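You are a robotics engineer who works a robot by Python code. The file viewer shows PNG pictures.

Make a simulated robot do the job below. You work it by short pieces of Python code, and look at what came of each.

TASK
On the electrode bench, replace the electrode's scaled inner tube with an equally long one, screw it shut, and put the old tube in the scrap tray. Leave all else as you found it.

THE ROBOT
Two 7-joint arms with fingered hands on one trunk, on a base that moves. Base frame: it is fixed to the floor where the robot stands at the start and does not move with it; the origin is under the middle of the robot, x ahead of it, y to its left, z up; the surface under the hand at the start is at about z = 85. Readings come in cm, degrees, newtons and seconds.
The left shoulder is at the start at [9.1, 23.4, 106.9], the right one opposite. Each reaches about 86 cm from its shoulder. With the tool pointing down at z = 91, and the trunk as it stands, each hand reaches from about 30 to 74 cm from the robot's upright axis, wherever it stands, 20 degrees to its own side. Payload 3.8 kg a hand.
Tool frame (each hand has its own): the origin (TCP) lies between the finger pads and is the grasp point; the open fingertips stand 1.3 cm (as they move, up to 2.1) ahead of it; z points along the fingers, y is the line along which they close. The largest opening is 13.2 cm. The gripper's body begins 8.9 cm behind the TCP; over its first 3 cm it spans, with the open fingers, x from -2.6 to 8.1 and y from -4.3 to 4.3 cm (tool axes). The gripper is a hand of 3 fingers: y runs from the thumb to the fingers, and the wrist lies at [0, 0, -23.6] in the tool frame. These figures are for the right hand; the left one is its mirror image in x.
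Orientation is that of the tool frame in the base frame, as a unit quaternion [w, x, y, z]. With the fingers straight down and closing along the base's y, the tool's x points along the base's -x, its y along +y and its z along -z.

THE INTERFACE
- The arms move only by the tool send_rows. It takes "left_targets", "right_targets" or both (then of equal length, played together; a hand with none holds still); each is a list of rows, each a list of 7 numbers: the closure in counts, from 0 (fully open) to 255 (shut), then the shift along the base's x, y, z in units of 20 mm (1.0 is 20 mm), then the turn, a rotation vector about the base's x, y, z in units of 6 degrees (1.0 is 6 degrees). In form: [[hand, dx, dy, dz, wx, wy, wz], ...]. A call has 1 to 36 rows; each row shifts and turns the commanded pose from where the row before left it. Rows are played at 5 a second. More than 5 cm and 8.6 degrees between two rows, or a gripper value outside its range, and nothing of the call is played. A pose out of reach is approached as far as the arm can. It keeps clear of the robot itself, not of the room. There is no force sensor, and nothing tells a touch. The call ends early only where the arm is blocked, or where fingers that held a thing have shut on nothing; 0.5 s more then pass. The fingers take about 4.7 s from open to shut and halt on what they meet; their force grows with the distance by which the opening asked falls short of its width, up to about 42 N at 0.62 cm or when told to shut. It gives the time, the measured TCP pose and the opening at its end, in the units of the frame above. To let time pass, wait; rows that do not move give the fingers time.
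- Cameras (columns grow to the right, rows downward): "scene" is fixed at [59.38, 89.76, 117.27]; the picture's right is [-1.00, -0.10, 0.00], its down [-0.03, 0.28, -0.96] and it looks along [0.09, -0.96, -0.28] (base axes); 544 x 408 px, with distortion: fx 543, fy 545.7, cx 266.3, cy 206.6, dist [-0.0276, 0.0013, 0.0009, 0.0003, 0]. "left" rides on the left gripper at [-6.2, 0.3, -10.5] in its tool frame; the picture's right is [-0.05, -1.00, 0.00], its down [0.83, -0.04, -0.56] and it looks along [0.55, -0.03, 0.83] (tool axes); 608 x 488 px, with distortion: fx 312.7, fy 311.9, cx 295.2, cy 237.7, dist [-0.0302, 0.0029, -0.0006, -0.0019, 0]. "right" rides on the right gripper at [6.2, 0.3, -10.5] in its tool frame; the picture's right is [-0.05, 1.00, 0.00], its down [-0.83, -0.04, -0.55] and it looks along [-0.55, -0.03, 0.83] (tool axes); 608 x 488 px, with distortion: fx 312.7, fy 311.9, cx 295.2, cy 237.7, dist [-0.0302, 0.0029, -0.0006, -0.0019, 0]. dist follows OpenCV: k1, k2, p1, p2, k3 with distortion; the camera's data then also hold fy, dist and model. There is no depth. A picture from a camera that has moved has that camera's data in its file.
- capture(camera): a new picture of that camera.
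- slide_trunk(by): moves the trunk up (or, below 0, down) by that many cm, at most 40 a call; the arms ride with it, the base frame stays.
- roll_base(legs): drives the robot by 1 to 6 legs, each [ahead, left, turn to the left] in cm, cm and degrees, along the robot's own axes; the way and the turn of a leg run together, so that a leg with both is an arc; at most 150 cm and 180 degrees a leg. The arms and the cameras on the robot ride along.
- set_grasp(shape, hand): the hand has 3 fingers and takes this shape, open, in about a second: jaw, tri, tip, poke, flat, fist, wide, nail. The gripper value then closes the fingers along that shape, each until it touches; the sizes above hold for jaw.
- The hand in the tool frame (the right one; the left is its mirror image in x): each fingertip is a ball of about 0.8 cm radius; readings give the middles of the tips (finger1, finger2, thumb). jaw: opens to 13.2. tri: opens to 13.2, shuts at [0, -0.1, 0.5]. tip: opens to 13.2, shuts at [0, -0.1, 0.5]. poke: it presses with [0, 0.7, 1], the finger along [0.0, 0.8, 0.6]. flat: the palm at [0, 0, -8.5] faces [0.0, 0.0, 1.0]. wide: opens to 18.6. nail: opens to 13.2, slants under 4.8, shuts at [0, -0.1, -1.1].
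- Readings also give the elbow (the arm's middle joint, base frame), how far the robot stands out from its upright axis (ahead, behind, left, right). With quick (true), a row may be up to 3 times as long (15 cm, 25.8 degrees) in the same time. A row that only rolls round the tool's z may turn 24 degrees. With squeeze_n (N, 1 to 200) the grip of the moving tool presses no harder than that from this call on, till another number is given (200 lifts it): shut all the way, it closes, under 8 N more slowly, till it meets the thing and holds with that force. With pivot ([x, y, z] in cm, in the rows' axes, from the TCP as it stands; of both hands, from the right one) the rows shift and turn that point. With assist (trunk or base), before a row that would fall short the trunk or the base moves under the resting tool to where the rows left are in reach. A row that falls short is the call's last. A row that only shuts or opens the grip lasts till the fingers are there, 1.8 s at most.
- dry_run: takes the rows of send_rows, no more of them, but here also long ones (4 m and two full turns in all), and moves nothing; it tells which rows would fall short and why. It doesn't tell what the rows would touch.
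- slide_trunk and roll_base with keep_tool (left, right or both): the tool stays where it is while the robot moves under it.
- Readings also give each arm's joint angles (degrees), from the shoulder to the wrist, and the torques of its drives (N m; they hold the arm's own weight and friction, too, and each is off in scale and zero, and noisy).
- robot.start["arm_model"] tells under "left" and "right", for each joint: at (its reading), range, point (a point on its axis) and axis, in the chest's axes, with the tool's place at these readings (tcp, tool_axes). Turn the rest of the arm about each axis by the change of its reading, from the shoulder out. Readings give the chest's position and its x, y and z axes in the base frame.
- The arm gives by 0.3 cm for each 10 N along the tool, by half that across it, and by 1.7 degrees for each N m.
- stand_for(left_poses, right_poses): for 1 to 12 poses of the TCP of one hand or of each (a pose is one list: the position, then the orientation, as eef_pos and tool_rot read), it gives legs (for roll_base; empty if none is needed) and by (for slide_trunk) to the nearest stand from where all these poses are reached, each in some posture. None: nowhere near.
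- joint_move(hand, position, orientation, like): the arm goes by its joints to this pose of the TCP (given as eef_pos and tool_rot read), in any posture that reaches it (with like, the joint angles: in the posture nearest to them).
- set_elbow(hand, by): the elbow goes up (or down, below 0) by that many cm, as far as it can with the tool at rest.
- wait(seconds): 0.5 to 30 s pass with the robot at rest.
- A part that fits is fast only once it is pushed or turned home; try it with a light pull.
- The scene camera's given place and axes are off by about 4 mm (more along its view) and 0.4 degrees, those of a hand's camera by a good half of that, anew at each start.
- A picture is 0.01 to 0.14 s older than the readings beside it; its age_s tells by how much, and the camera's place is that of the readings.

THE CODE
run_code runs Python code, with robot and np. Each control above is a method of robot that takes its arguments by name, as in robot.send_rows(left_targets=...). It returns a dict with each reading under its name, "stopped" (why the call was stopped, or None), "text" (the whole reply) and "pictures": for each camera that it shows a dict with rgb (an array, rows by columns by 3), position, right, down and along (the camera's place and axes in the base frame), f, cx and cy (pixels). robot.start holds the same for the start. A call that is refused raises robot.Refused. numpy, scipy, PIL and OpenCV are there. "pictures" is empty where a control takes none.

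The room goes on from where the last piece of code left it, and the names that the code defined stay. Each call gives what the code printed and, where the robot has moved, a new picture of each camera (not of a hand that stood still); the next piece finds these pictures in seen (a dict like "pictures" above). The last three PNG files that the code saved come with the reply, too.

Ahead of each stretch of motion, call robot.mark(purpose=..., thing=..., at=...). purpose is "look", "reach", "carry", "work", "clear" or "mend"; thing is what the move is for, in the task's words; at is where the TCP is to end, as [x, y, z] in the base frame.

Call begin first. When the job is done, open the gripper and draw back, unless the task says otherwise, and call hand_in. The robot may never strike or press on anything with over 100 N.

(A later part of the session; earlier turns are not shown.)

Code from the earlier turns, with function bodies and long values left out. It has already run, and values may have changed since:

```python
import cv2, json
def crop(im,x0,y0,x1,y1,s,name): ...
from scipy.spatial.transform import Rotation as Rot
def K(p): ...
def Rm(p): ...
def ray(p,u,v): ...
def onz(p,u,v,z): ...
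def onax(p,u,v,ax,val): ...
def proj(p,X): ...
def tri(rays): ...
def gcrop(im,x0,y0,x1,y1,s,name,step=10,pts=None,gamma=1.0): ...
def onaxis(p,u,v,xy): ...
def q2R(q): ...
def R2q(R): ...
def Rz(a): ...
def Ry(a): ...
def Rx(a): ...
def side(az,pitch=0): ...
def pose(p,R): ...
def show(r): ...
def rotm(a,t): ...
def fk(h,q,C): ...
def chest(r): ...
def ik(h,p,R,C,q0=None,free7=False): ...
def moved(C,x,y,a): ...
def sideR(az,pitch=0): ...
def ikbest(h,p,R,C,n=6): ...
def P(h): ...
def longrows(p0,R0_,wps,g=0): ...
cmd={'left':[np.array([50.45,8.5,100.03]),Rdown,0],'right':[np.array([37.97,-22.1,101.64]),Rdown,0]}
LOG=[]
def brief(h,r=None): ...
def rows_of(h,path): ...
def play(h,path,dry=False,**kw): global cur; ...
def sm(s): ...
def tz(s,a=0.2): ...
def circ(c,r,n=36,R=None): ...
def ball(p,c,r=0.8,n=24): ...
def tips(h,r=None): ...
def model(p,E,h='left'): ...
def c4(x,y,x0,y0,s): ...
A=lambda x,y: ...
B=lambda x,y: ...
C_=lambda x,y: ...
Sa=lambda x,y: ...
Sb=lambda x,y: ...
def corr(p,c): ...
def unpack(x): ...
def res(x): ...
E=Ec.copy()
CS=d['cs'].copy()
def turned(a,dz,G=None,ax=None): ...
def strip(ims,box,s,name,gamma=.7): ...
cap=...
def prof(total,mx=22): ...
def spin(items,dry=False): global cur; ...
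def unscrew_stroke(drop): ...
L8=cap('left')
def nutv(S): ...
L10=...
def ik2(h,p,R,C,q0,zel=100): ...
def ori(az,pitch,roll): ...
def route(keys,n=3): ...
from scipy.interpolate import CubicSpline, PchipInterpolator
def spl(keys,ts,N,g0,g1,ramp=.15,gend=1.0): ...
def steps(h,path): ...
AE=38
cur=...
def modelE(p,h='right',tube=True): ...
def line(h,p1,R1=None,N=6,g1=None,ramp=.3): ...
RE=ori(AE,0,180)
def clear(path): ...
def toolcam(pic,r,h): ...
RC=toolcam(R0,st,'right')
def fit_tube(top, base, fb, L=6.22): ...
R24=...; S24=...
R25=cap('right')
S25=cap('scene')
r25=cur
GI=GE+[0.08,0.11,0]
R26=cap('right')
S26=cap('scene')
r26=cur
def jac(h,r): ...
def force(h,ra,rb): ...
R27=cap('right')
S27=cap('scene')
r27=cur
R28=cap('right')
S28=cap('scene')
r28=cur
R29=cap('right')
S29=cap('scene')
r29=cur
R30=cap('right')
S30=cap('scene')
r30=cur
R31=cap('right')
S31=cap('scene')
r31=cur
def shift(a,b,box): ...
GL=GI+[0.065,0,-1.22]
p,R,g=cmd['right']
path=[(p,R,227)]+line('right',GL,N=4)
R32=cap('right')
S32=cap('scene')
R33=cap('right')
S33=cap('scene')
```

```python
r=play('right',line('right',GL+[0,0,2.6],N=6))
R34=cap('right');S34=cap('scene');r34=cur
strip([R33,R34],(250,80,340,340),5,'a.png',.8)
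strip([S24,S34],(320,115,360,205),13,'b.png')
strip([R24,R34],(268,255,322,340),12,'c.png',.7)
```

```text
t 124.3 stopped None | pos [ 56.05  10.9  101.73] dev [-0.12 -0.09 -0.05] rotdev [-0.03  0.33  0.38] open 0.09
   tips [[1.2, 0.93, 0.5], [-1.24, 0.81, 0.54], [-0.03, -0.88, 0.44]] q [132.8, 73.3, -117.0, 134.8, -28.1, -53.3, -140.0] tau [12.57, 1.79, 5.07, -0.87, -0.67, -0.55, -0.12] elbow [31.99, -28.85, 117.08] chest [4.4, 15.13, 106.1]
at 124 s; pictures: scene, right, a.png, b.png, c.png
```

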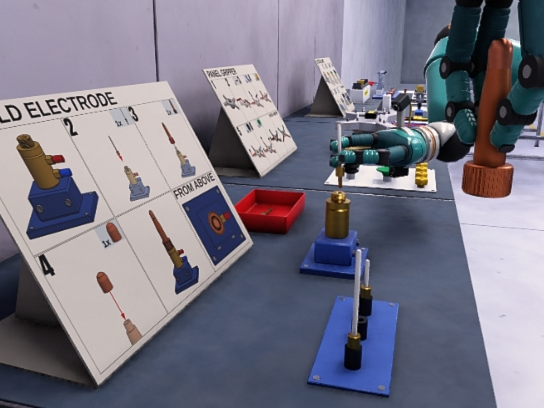

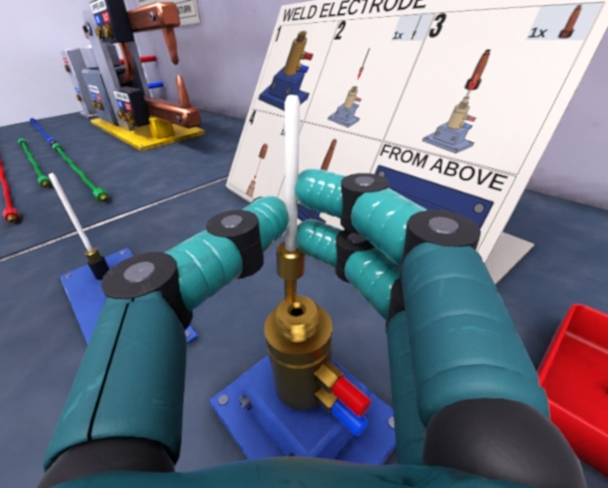

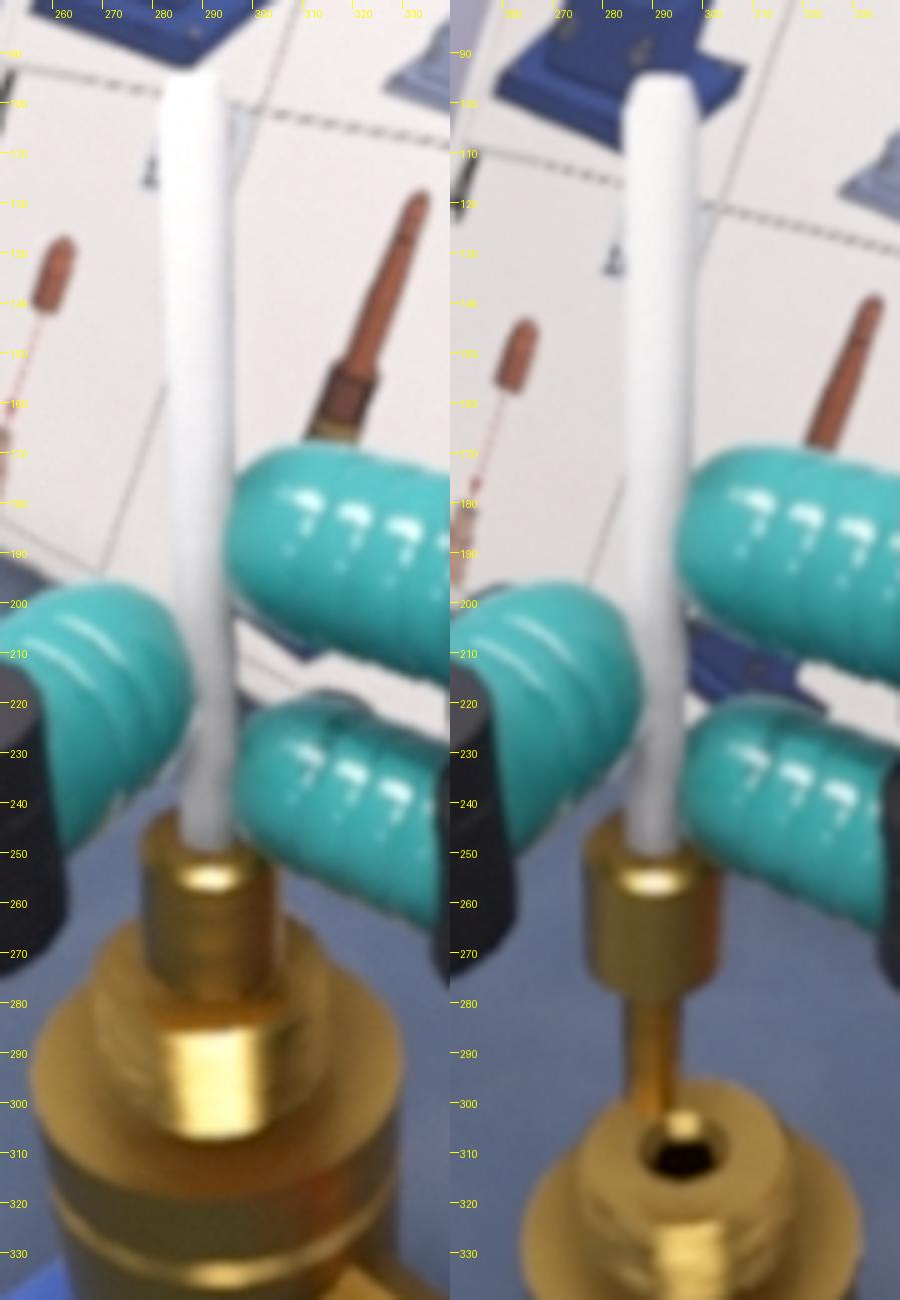

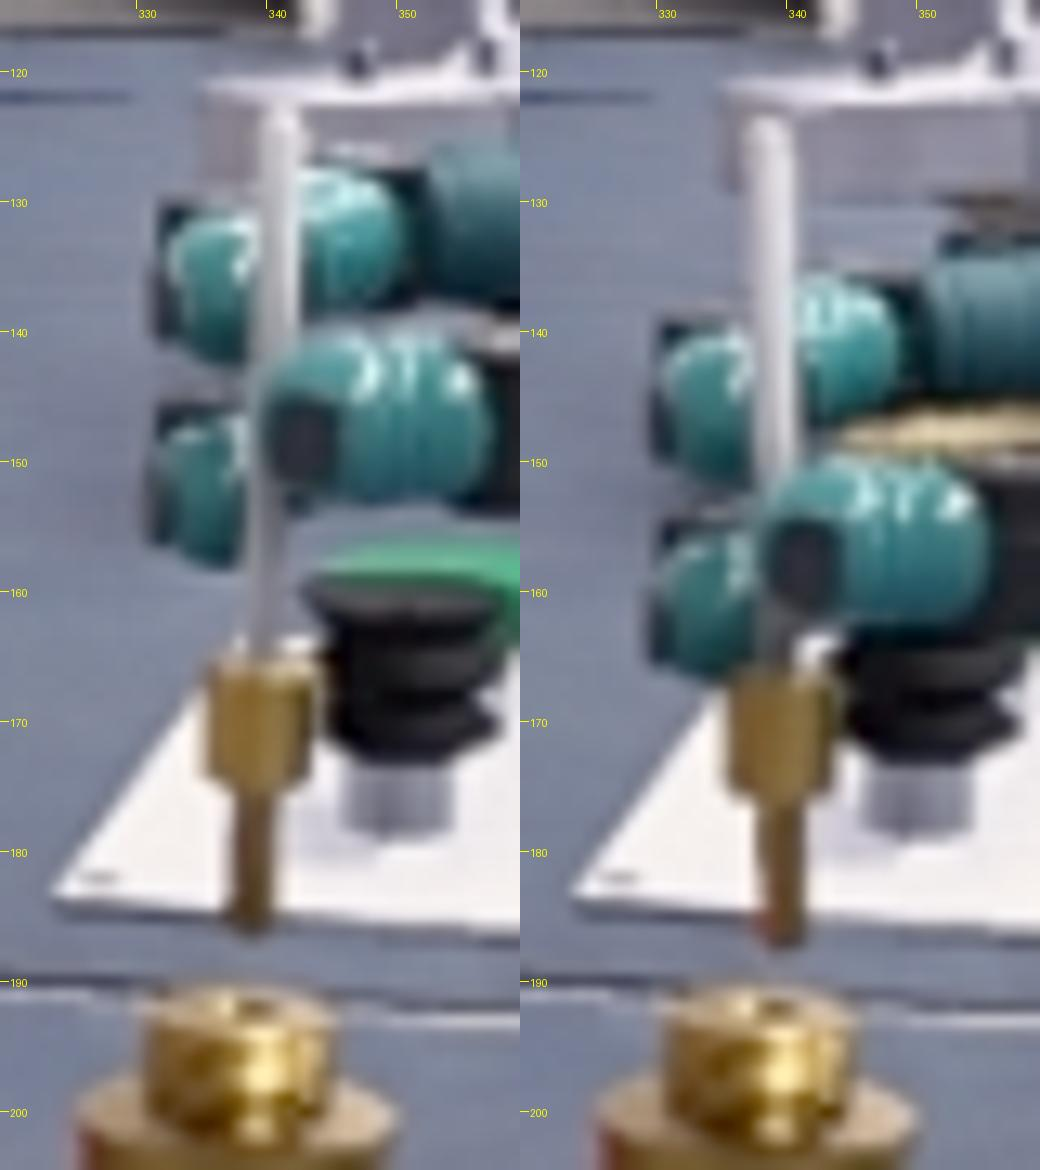

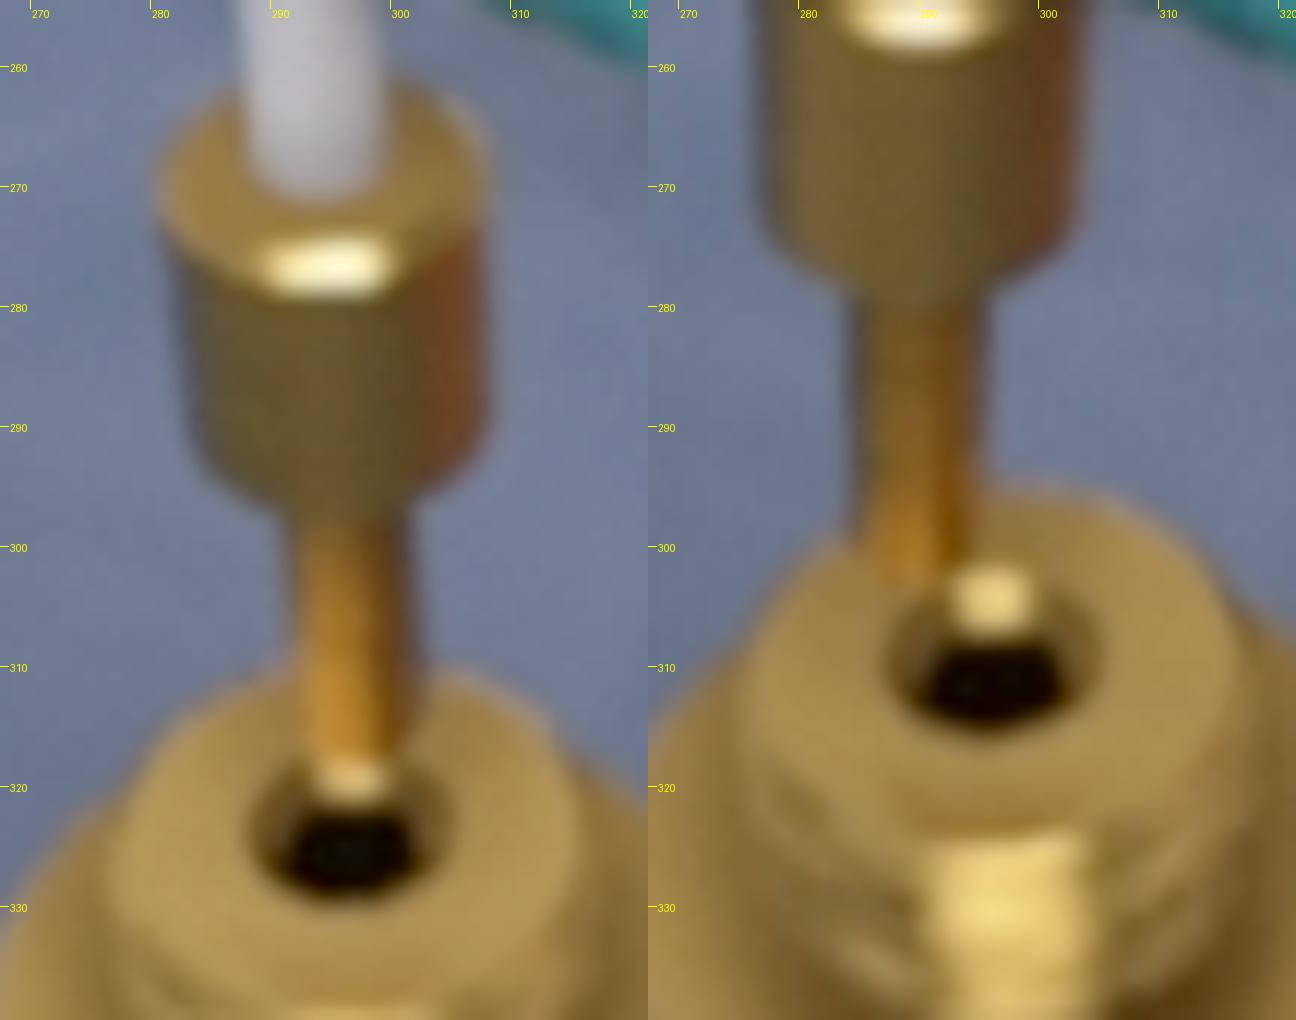

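```python
ty=lambda u,v:onax(RC,u,v,2,0.8)[1]
up=ty(277.2,97)-ty(291.3,278)   # what an upright tube reads over 7.4 cm
hole=ty(296.2,310)
oy_tip=ty(289.7,299)-hole-up*0.6/7.4;oy_top=ty(291.8,98)-hole-up*10/7.4
Mx=np.array([[0.999,-0.04],RE.apply([0,1,0])[:2]])
o_tip=np.linalg.solve(Mx,[-0.25,oy_tip]);o_top=np.linalg.solve(Mx,[0.245,oy_top]);print(up,oy_tip,oy_top,o_tip,o_top)
dv=np.r_[o_top-o_tip,9.4];dv/=np.linalg.norm(dv);w=np.cross(dv,[0,0,1]);print(np.degrees(w))
Rc=Rot.from_rotvec(w);p,R,g=cmd['right'];tip=np.r_[E+o_tip,97.03]
pn=np.r_[E,97.03]+Rc.apply(p-tip)-RE.apply([0,0.07,0]);RE2=Rc*R;print(pn-p)
GL2=pn-[0,0,2.6]
path=line('right',pn,RE2,N=3)+[(GL2+[0,0,z],RE2,255) for z in (2.45,2.25,2.0,1.7,1.3,0.9,0.6,0.45)]
r=play('right',path)
R35=cap('right');S35=cap('scene');r35=cur;print(force('right',r34,r35))
strip([R32,R35],(250,80,340,340),5,'a.png',.8)
strip([S32,S35],(320,125,360,205),13,'b.png')
```

```text
0.004885753156051997 -0.2837212339626372 0.3591502752327887 [-0.24  0.17] [ 0.23 -0.27]
[-2.69 -2.91  0.  ]
[-0.04  0.11  0.01]
t 126.8 stopped None | pos [55.98 11.02 99.58] dev [-0.15 -0.08 -0.06] rotdev [-0.08  0.24  0.22] open 0.1
   tips [[1.2, 0.93, 0.5], [-1.24, 0.81, 0.54], [-0.03, -0.88, 0.44]] q [130.7, 70.8, -119.3, 133.7, -32.7, -56.6, -141.5] tau [12.25, 1.63, 5.05, -1.31, -0.74, -0.5, -0.1] elbow [33.17, -27.75, 116.51] chest [4.4, 15.13, 106.07]
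[ 1.12  1.08 -0.09]
at 127 s; pictures: scene, right, a.png, b.png
```

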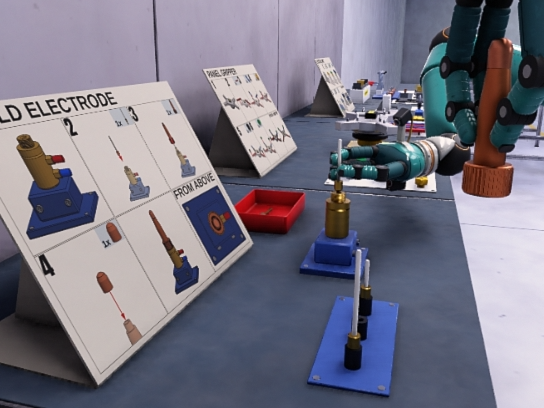

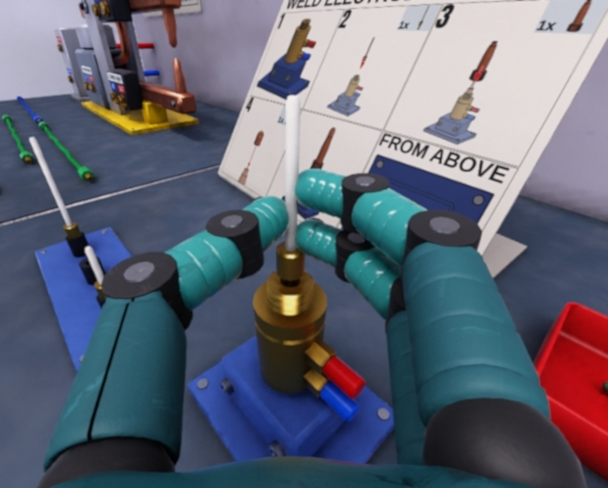

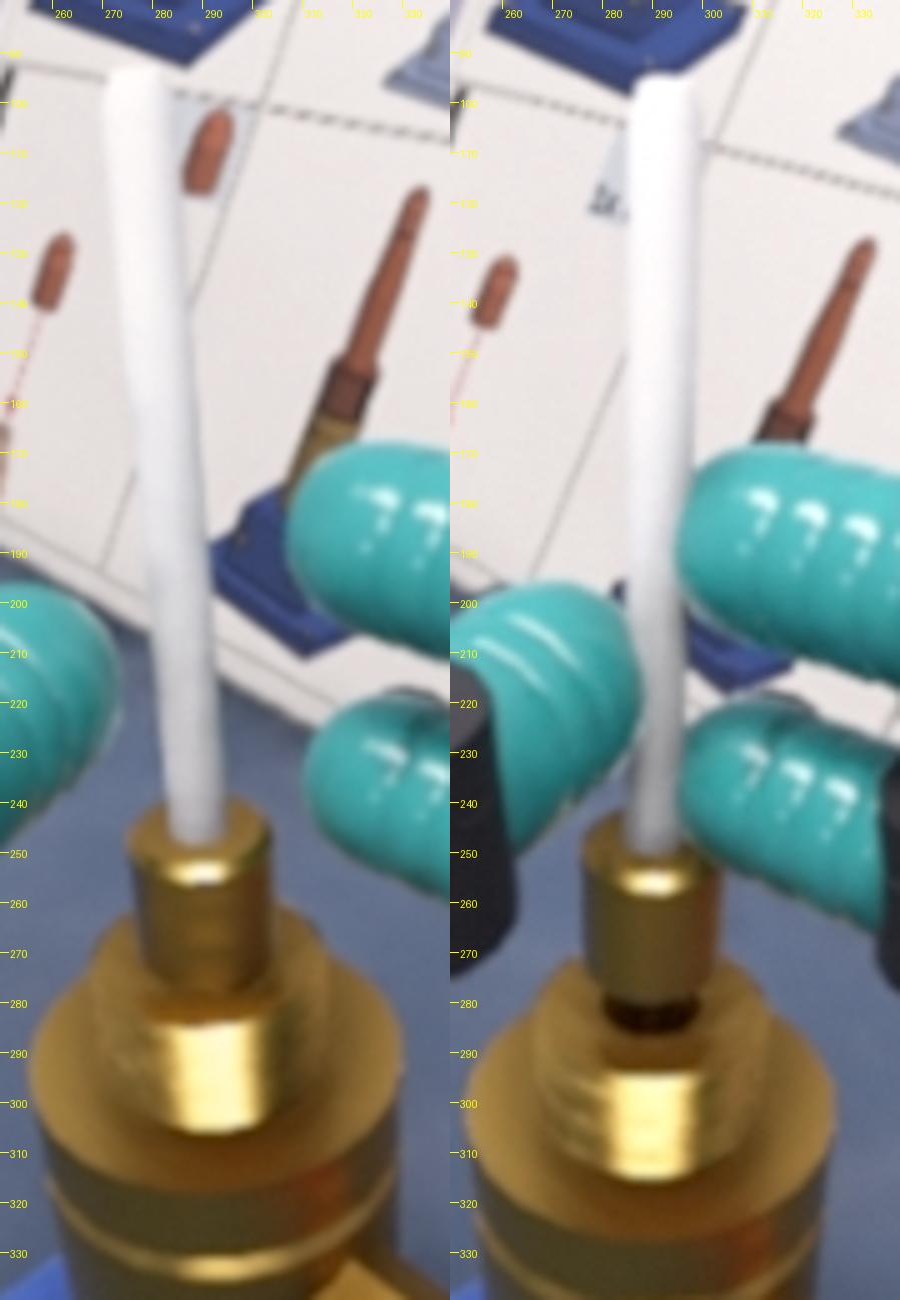

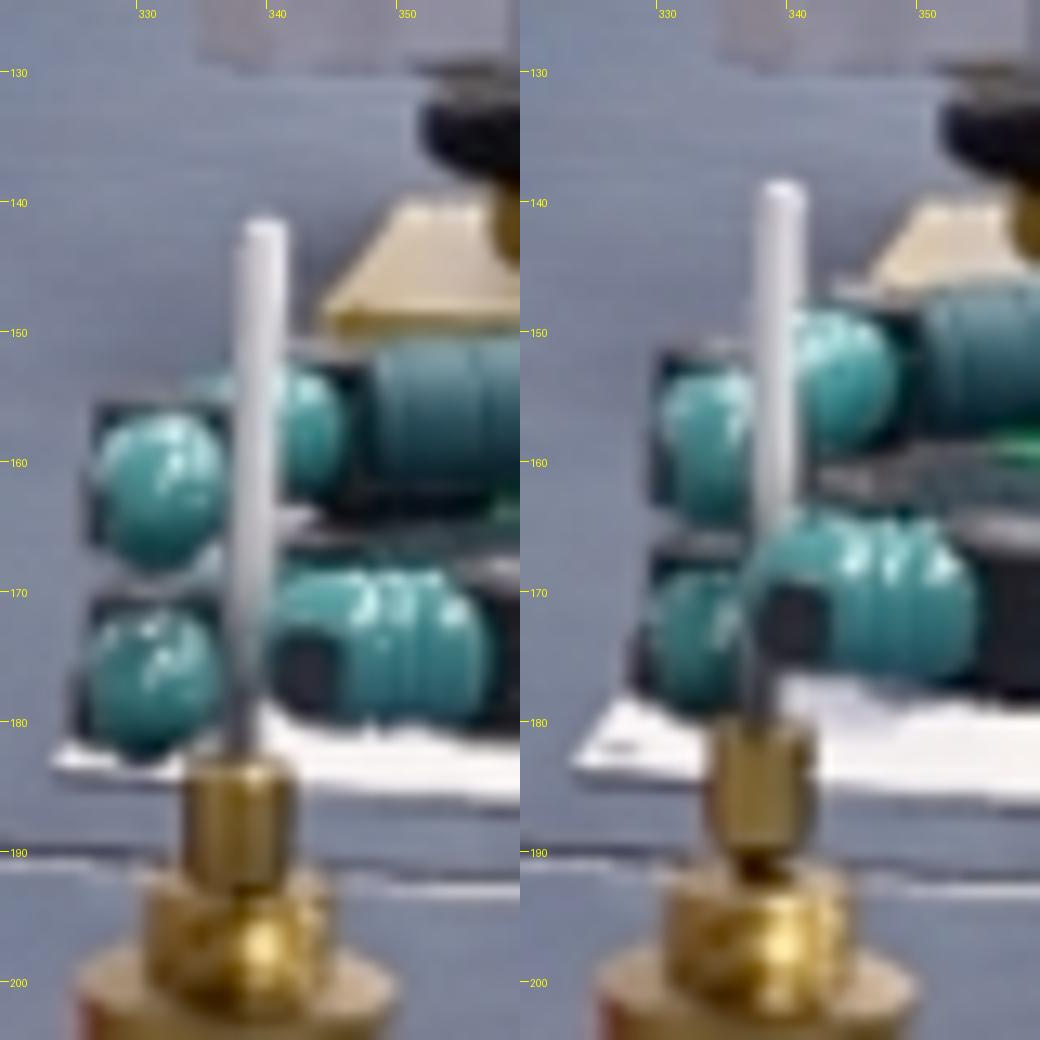

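```python
robot.mark(purpose='work',thing='new inner tube (press home, light pull)',at=[float(x) for x in GL2])
r=play('right',[(GL2+[0,0,z],RE2,255) for z in (0.25,0.05,-0.2,-0.45,-0.7,-0.9,-0.9)])
R36=cap('right');S36=cap('scene');r36=cur;print(force('right',r35,r36))
r=play('right',[(GL2+[0,0,z],RE2,255) for z in (-0.65,-0.3,0,0.12,0.18)])
R37=cap('right');S37=cap('scene');r37=cur;print(force('right',r35,r37))
for S in (S36,S37):print('tube top scene vs seated',shift(S32,S,(334,137,344,146)))
strip([R35,R36,R37],(250,80,340,340),5,'a.png',.8)
strip([S32,S36,S37],(320,125,360,205),13,'b.png')
```

```text
t 128.5 stopped None | pos [56.13 11.05 98.98] dev [-0.   -0.05  0.69] rotdev [ 0.19 -0.53  0.09] open 0.09
   tips [[1.2, 0.93, 0.5], [-1.24, 0.81, 0.54], [-0.03, -0.88, 0.44]] q [128.8, 70.0, -119.0, 133.1, -34.7, -58.1, -141.4] tau [5.77, -0.62, 0.08, -0.02, 0.96, 1.22, -0.02] elbow [33.35, -27.65, 115.64] chest [4.43, 15.19, 106.04]
[ -1.5   -1.25 -11.25]
t 129.6 stopped None | pos [55.97 11.05 99.2 ] dev [-0.16 -0.05 -0.17] rotdev [-0.19  0.3   0.32] open 0.09
   tips [[1.2, 0.93, 0.5], [-1.24, 0.81, 0.54], [-0.03, -0.88, 0.44]] q [129.8, 70.6, -119.0, 133.5, -33.1, -56.9, -141.7] tau [13.4, 2.08, 5.33, -0.98, -0.72, -0.47, -0.13] elbow [33.19, -27.72, 116.01] chest [4.41, 15.05, 106.13]
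[-0.41 -0.11  0.23]
tube top scene vs seated (array([-0.03,  0.26]), 0.995)
tube top scene vs seated (array([-0.48, -0.34]), 0.961)
at 130 s; pictures: scene, right, a.png, b.png
```

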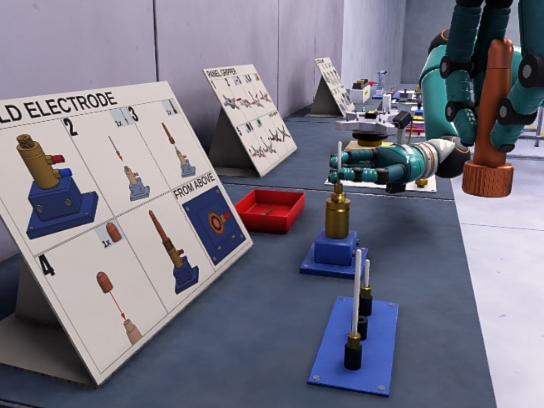

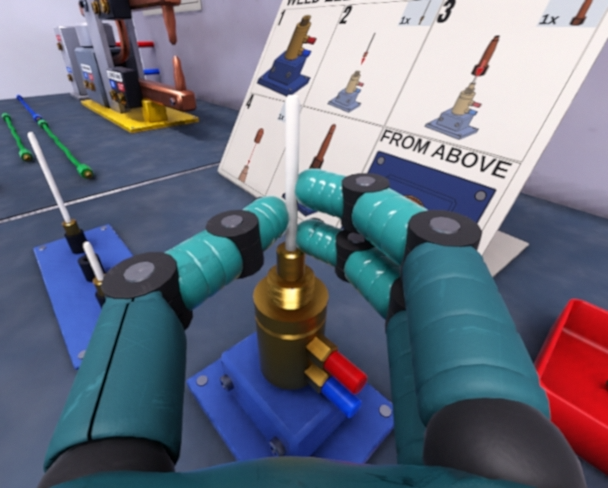

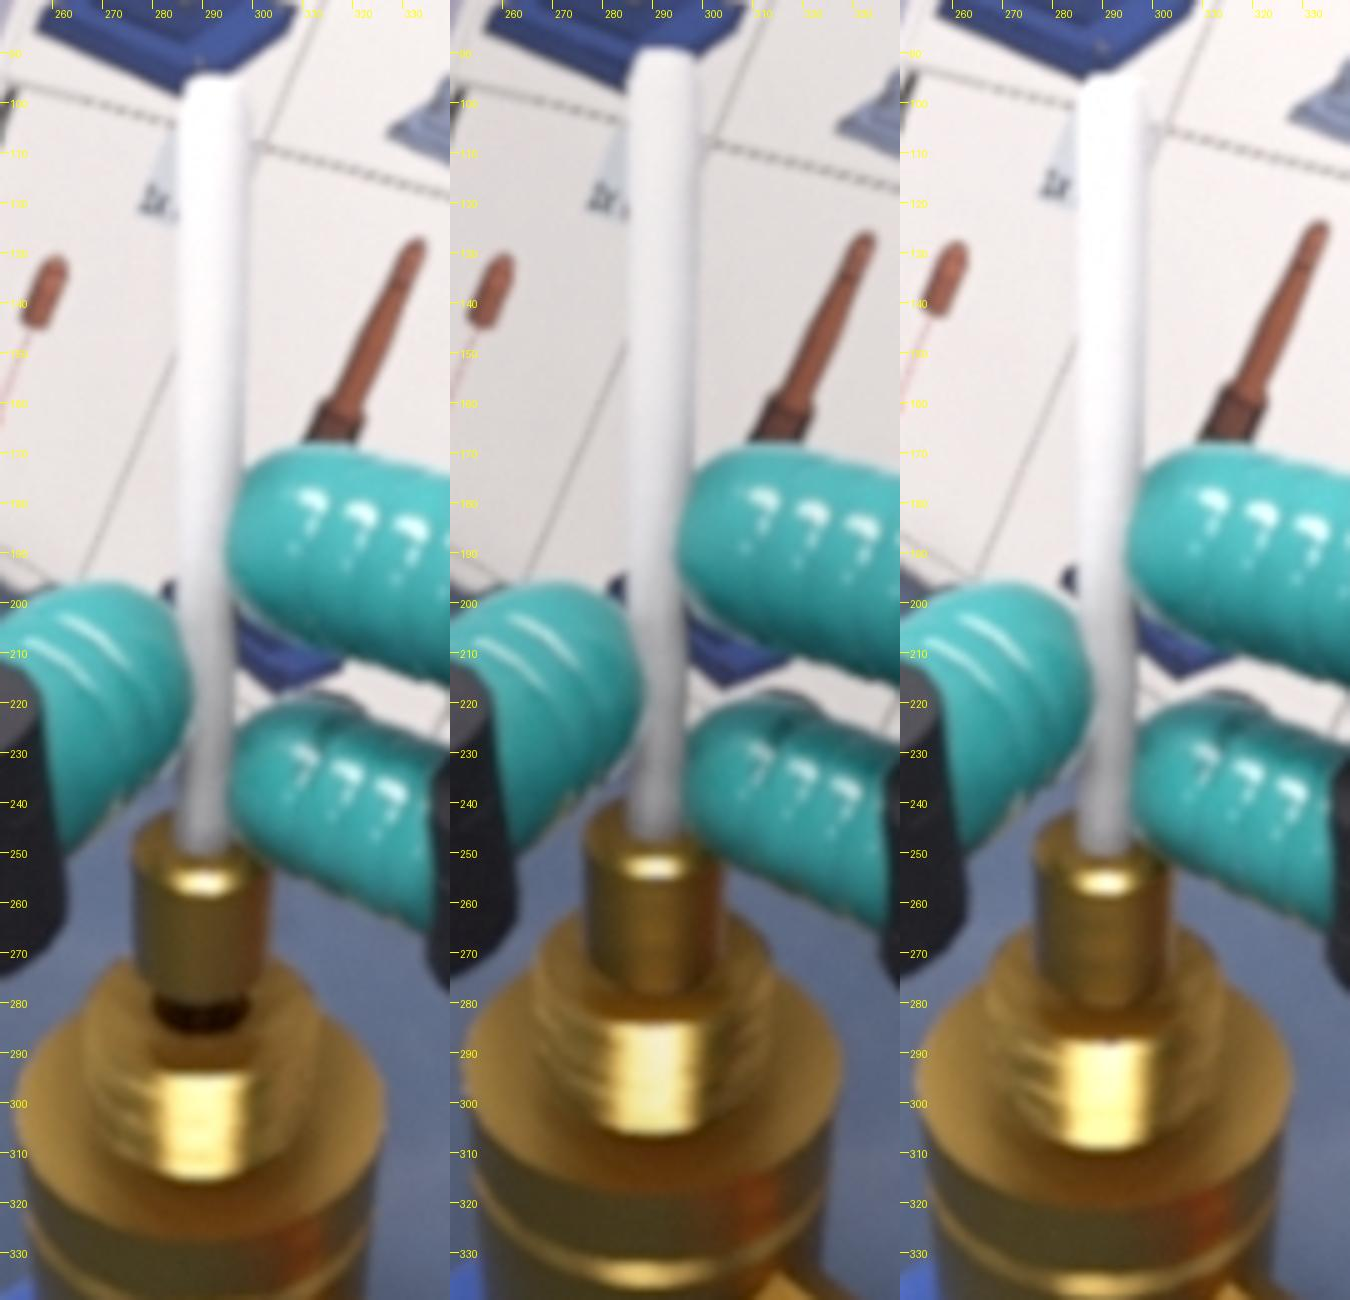

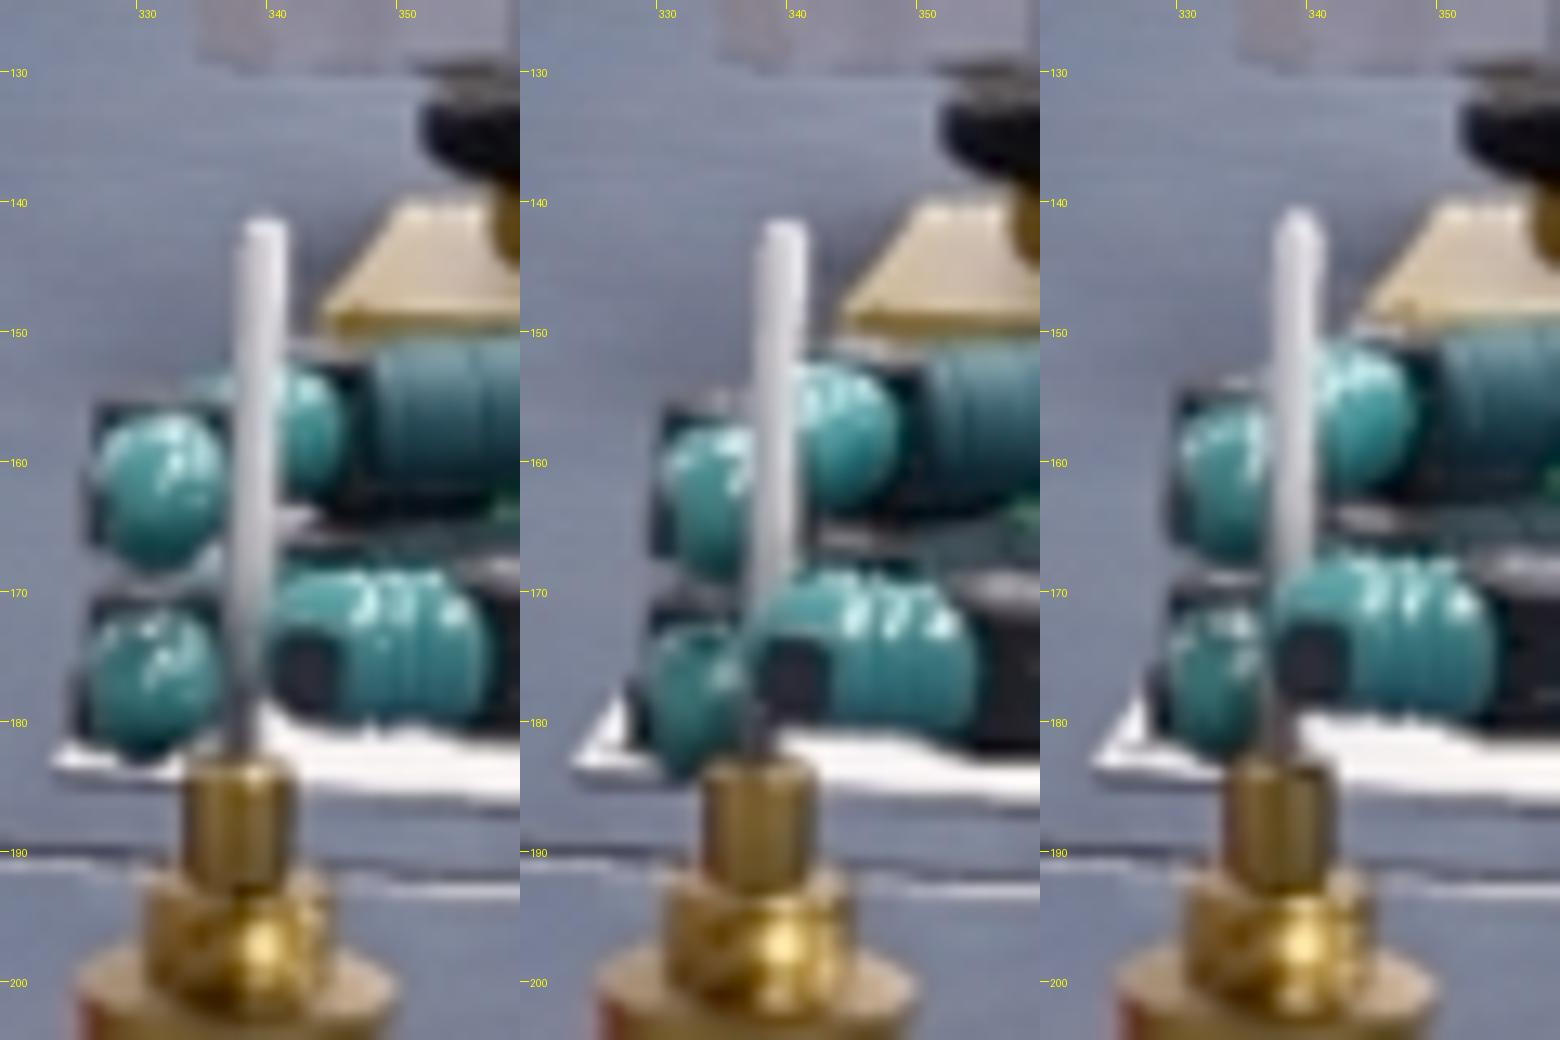

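```python
r=play('right',[(GL2+[0,0,z],RE2,255) for z in (0.26,0.33)])
R38=cap('right');S38=cap('scene');r38=cur;print(force('right',r35,r38))
print('tube top scene vs seated',shift(S32,S38,(334,137,344,146)),'in hand',shift(R37,R38,(278,243,302,262)),'holder',shift(R37,R38,(255,300,365,410)))
strip([R37,R38],(258,230,324,325),9,'a.png',.8)
```

```text
t 130.3 stopped None | pos [56.12 10.96 99.46] dev [-0.01 -0.14 -0.06] rotdev [-0.11  0.32  0.24] open 0.09
   tips [[1.2, 0.93, 0.5], [-1.24, 0.81, 0.54], [-0.03, -0.88, 0.44]] q [130.1, 70.9, -118.9, 133.5, -33.0, -56.6, -141.7] tau [13.26, 2.43, 4.91, -0.84, -0.58, -0.43, -0.19] elbow [33.4, -28.15, 116.11] chest [4.41, 15.05, 106.13]
[-1.11 -1.1  -0.33]
tube top scene vs seated (array([-0.64, -1.9 ]), 0.972) in hand (array([-0.39, -0.14]), 0.995) holder (array([-1.34,  2.93]), 0.991)
at 130 s; pictures: scene, a.png
```

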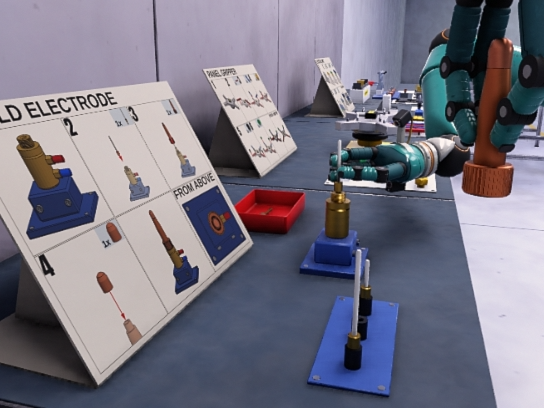

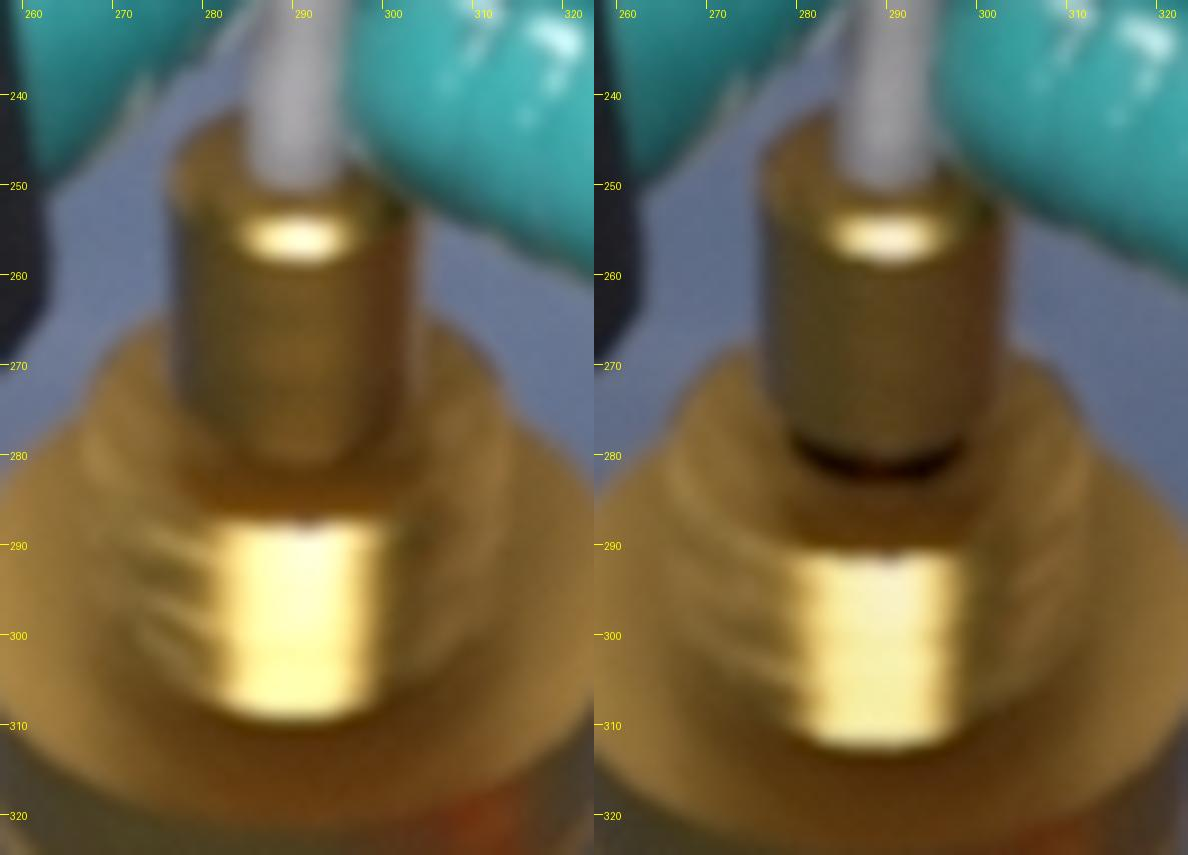

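```python
robot.mark(purpose='work',thing='new inner tube (seat)',at=[float(x) for x in GL2])
r=play('right',[(GL2+[0,0,z],RE2,255) for z in (0.1,-0.25,-0.65,-1.0,-1.25,-1.25,-0.8,-0.3,-0.05)]+[(GL2+[0,0,-0.05],RE2,218)])
R39=cap('right');S39=cap('scene');L39=cap('left');r39=cur
print('tube top scene vs seated',shift(S32,S39,(334,137,344,146)));brief('left')
strip([L8,L39],(232,130,336,215),7,'a.png',.7)
strip([L8,L39],(222,260,326,385),7,'b.png',.7)
gcrop(S39['rgb'],440,25,544,210,7,'c.png',gamma=.7)
```

```text
t 133.3 stopped None | pos [56.06 11.05 99.21] dev [-0.07 -0.05  0.07] rotdev [-0.11  0.32  0.4 ] open 1.77
   tips [[1.19, 1.62, 0.51], [-1.21, 1.76, 0.56], [0.07, -1.75, 0.52]] q [129.2, 70.6, -118.5, 133.5, -33.3, -56.9, -142.0] tau [12.55, 2.01, 4.68, -1.13, -0.7, -0.49, -0.09] elbow [33.24, -27.8, 115.69] chest [4.41, 15.05, 106.13]
tube top scene vs seated (array([0.08, 0.14]), 0.995)
t 133.3 stopped None | pos [ 47.08  50.14 111.49] dev [ 0.05 -0.03  0.19] rotdev [-0.14  0.21 -0.1 ] open 1.37
   tips [[-1.18, 1.3, 0.5], [1.19, 1.11, 0.39], [0.0, -1.4, 0.31]] q [156.1, 89.2, -97.9, 89.0, -62.9, 111.7, 138.8] tau [10.83, -3.71, 5.38, -3.51, 0.05, -0.06, 0.11] elbow [22.93, 63.51, 123.0] chest [4.41, 15.05, 106.13]
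at 133 s; pictures: scene, right, a.png, b.png, c.png
```

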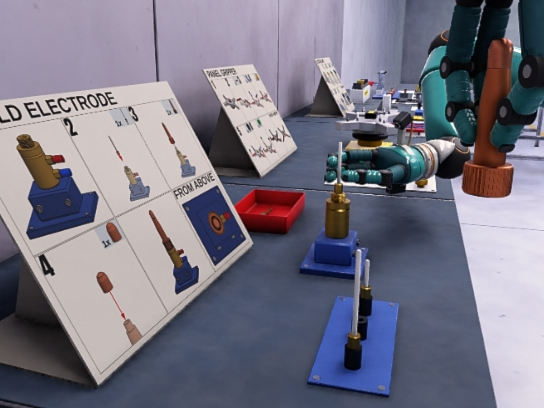

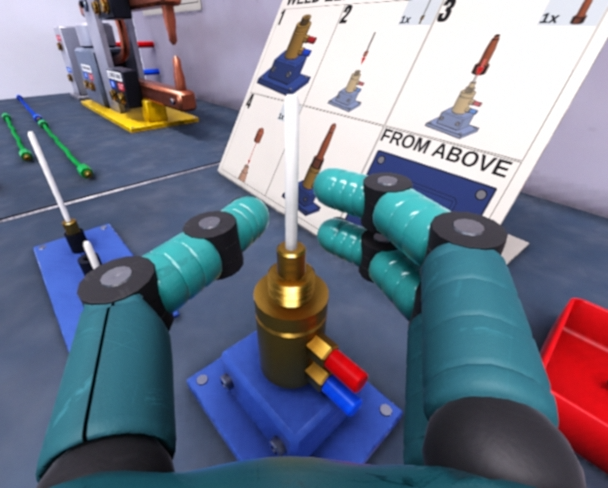

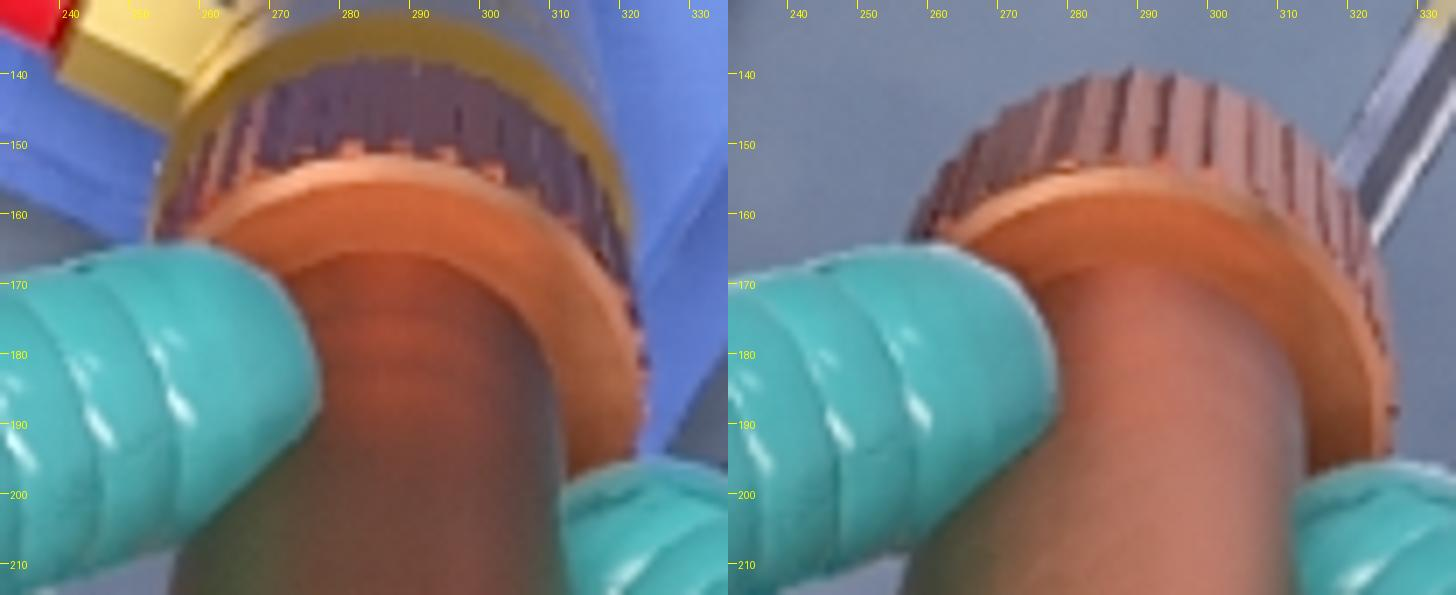

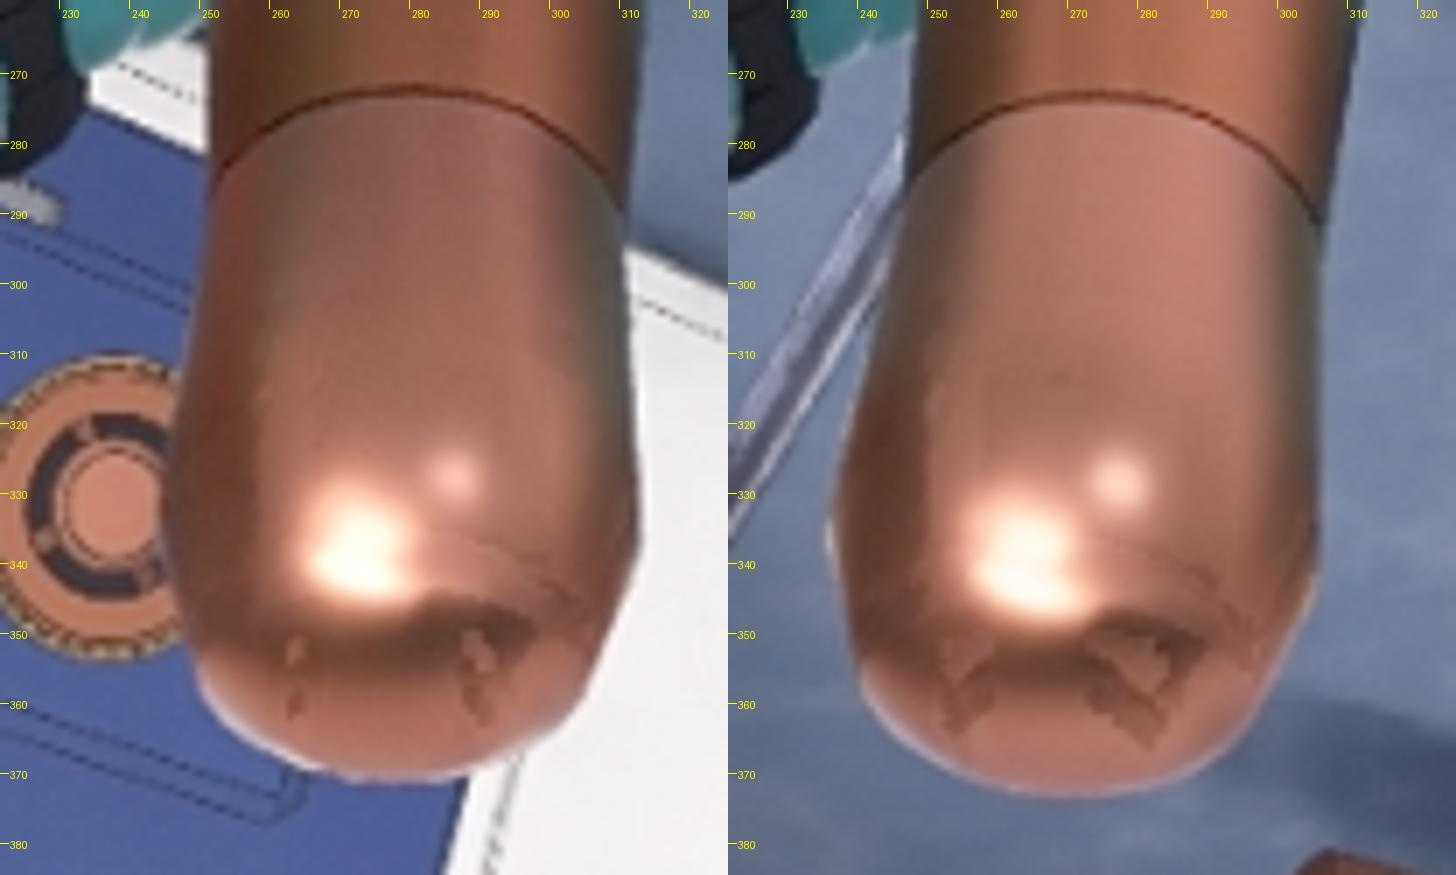

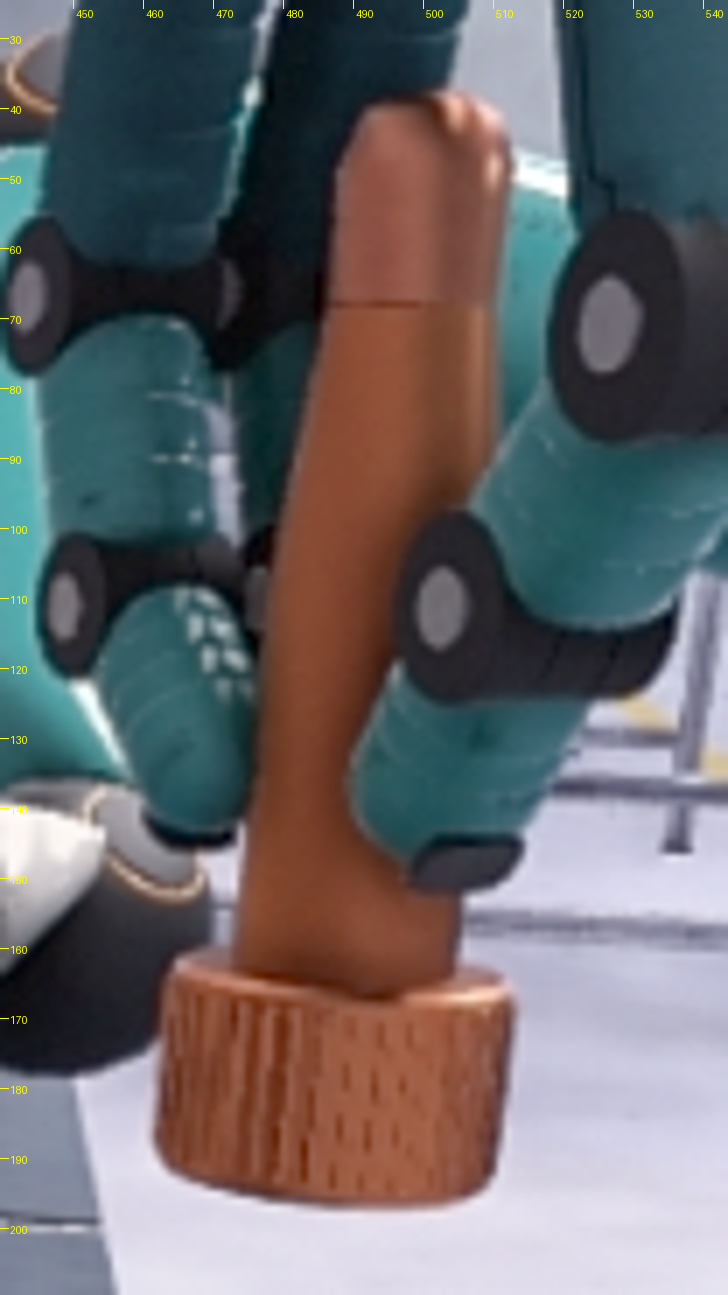

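```python
p,R,g=cmd['left']
dv=R.apply([0,0.037,-1]);dv/=np.linalg.norm(dv);RL=Rot.from_rotvec(np.cross(dv,[0,0,1]))*R
NB=np.array([-0.03,-0.02,4.4])
HL=np.r_[E,104.9]-RL.apply(NB);print(HL)
N=28
f=PchipInterpolator([0,.75,1],np.array([p,[55.2,18,111.0],HL]));w=(RL*R.inv()).as_rotvec()
pl=[(f(tz(i/N,.3)),Rot.from_rotvec(w*tz(i/N,.3))*R,255) for i in range(1,N+1)]
p,R,g=cmd['right'];REST=np.array([47.5,-2.5,101.5]);RREST=ori(52,0,180)
f=PchipInterpolator([0,.25,1],np.array([p,p-Rz(AE).apply([3.6,0,-0.5]),REST]));w=(RREST*R.inv()).as_rotvec()
pr=[(f(tz(i/14,.3)),Rot.from_rotvec(w*sm(tz(i/14,.3)))*R,218) for i in range(1,N+1)]
print(steps('left',pl),steps('right',pr))
rl,rr=rows_of('left',pl),rows_of('right',pr)
r=robot.dry_run(left_targets=rl,right_targets=rr);print(r['text'])
if 'fall short' not in r['text']:
    robot.mark(purpose='carry',thing="electrode's copper shank back over the new tube",at=[float(x) for x in HL])
    r=robot.send_rows(left_targets=rl,right_targets=rr);cur=r;LOG.append(r)
    cmd['left']=list(pl[-1]);cmd['right']=list(pr[-1]);brief('left');brief('right')
    R40=cap('right');S40=cap('scene');L40=cap('left');r40=cur
    gcrop(S40['rgb'],315,45,365,205,9,'a.png',gamma=.7,pts=proj(corr(S40,CS),[[*E,z] for z in np.arange(95,117,.5)]))
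    strip([L10,L40],(232,85,336,385),5,'b.png',.7)
    gcrop(R40['rgb'],230,0,330,220,6,'c.png',gamma=.7)
```

```text
[ 56.39  11.44 109.3 ]
(np.float64(2.4998381785373973), np.float64(0.10808644023699096)) (np.float64(1.863563726372773), np.float64(2.1956083085008817))
every row is in reach
left fingertips at the last pose, as now bent (base frame): [[55.5, 9.8, 109.0], [57.8, 10.5, 109.1], [56.0, 12.7, 109.1]]
right fingertips at the last pose, as now bent (base frame): [[49.1, -3.3, 102.7], [49.2, -3.3, 100.3], [46.3, -1.1, 101.5]]
t 139.2 stopped None | pos [ 56.43  11.46 109.31] dev [0.04 0.02 0.01] rotdev [-0.12  0.37 -0.1 ] open 1.37
   tips [[-1.18, 1.3, 0.5], [1.19, 1.11, 0.39], [0.0, -1.4, 0.31]] q [150.7, 27.5, -94.8, 44.7, -54.5, 101.1, 154.7] tau [17.62, 7.34, 2.82, -4.41, 0.09, -0.12, 0.05] elbow [35.96, 32.64, 124.92] chest [4.41, 15.03, 106.15]
t 139.2 stopped None | pos [ 47.51  -2.6  101.38] dev [ 0.01 -0.1  -0.12] rotdev [ 0.11 -0.22  0.01] open 1.76
   tips [[1.19, 1.62, 0.51], [-1.24, 1.7, 0.58], [0.07, -1.75, 0.52]] q [122.8, 112.6, -116.1, 138.4, -101.7, -25.2, -84.7] tau [5.97, 0.43, 4.71, -0.35, -0.07, -0.63, -0.13] elbow [13.37, -39.75, 113.95] chest [4.41, 15.03, 106.15]
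at 139 s; pictures: scene, right, left, a.png, b.png, c.png
```

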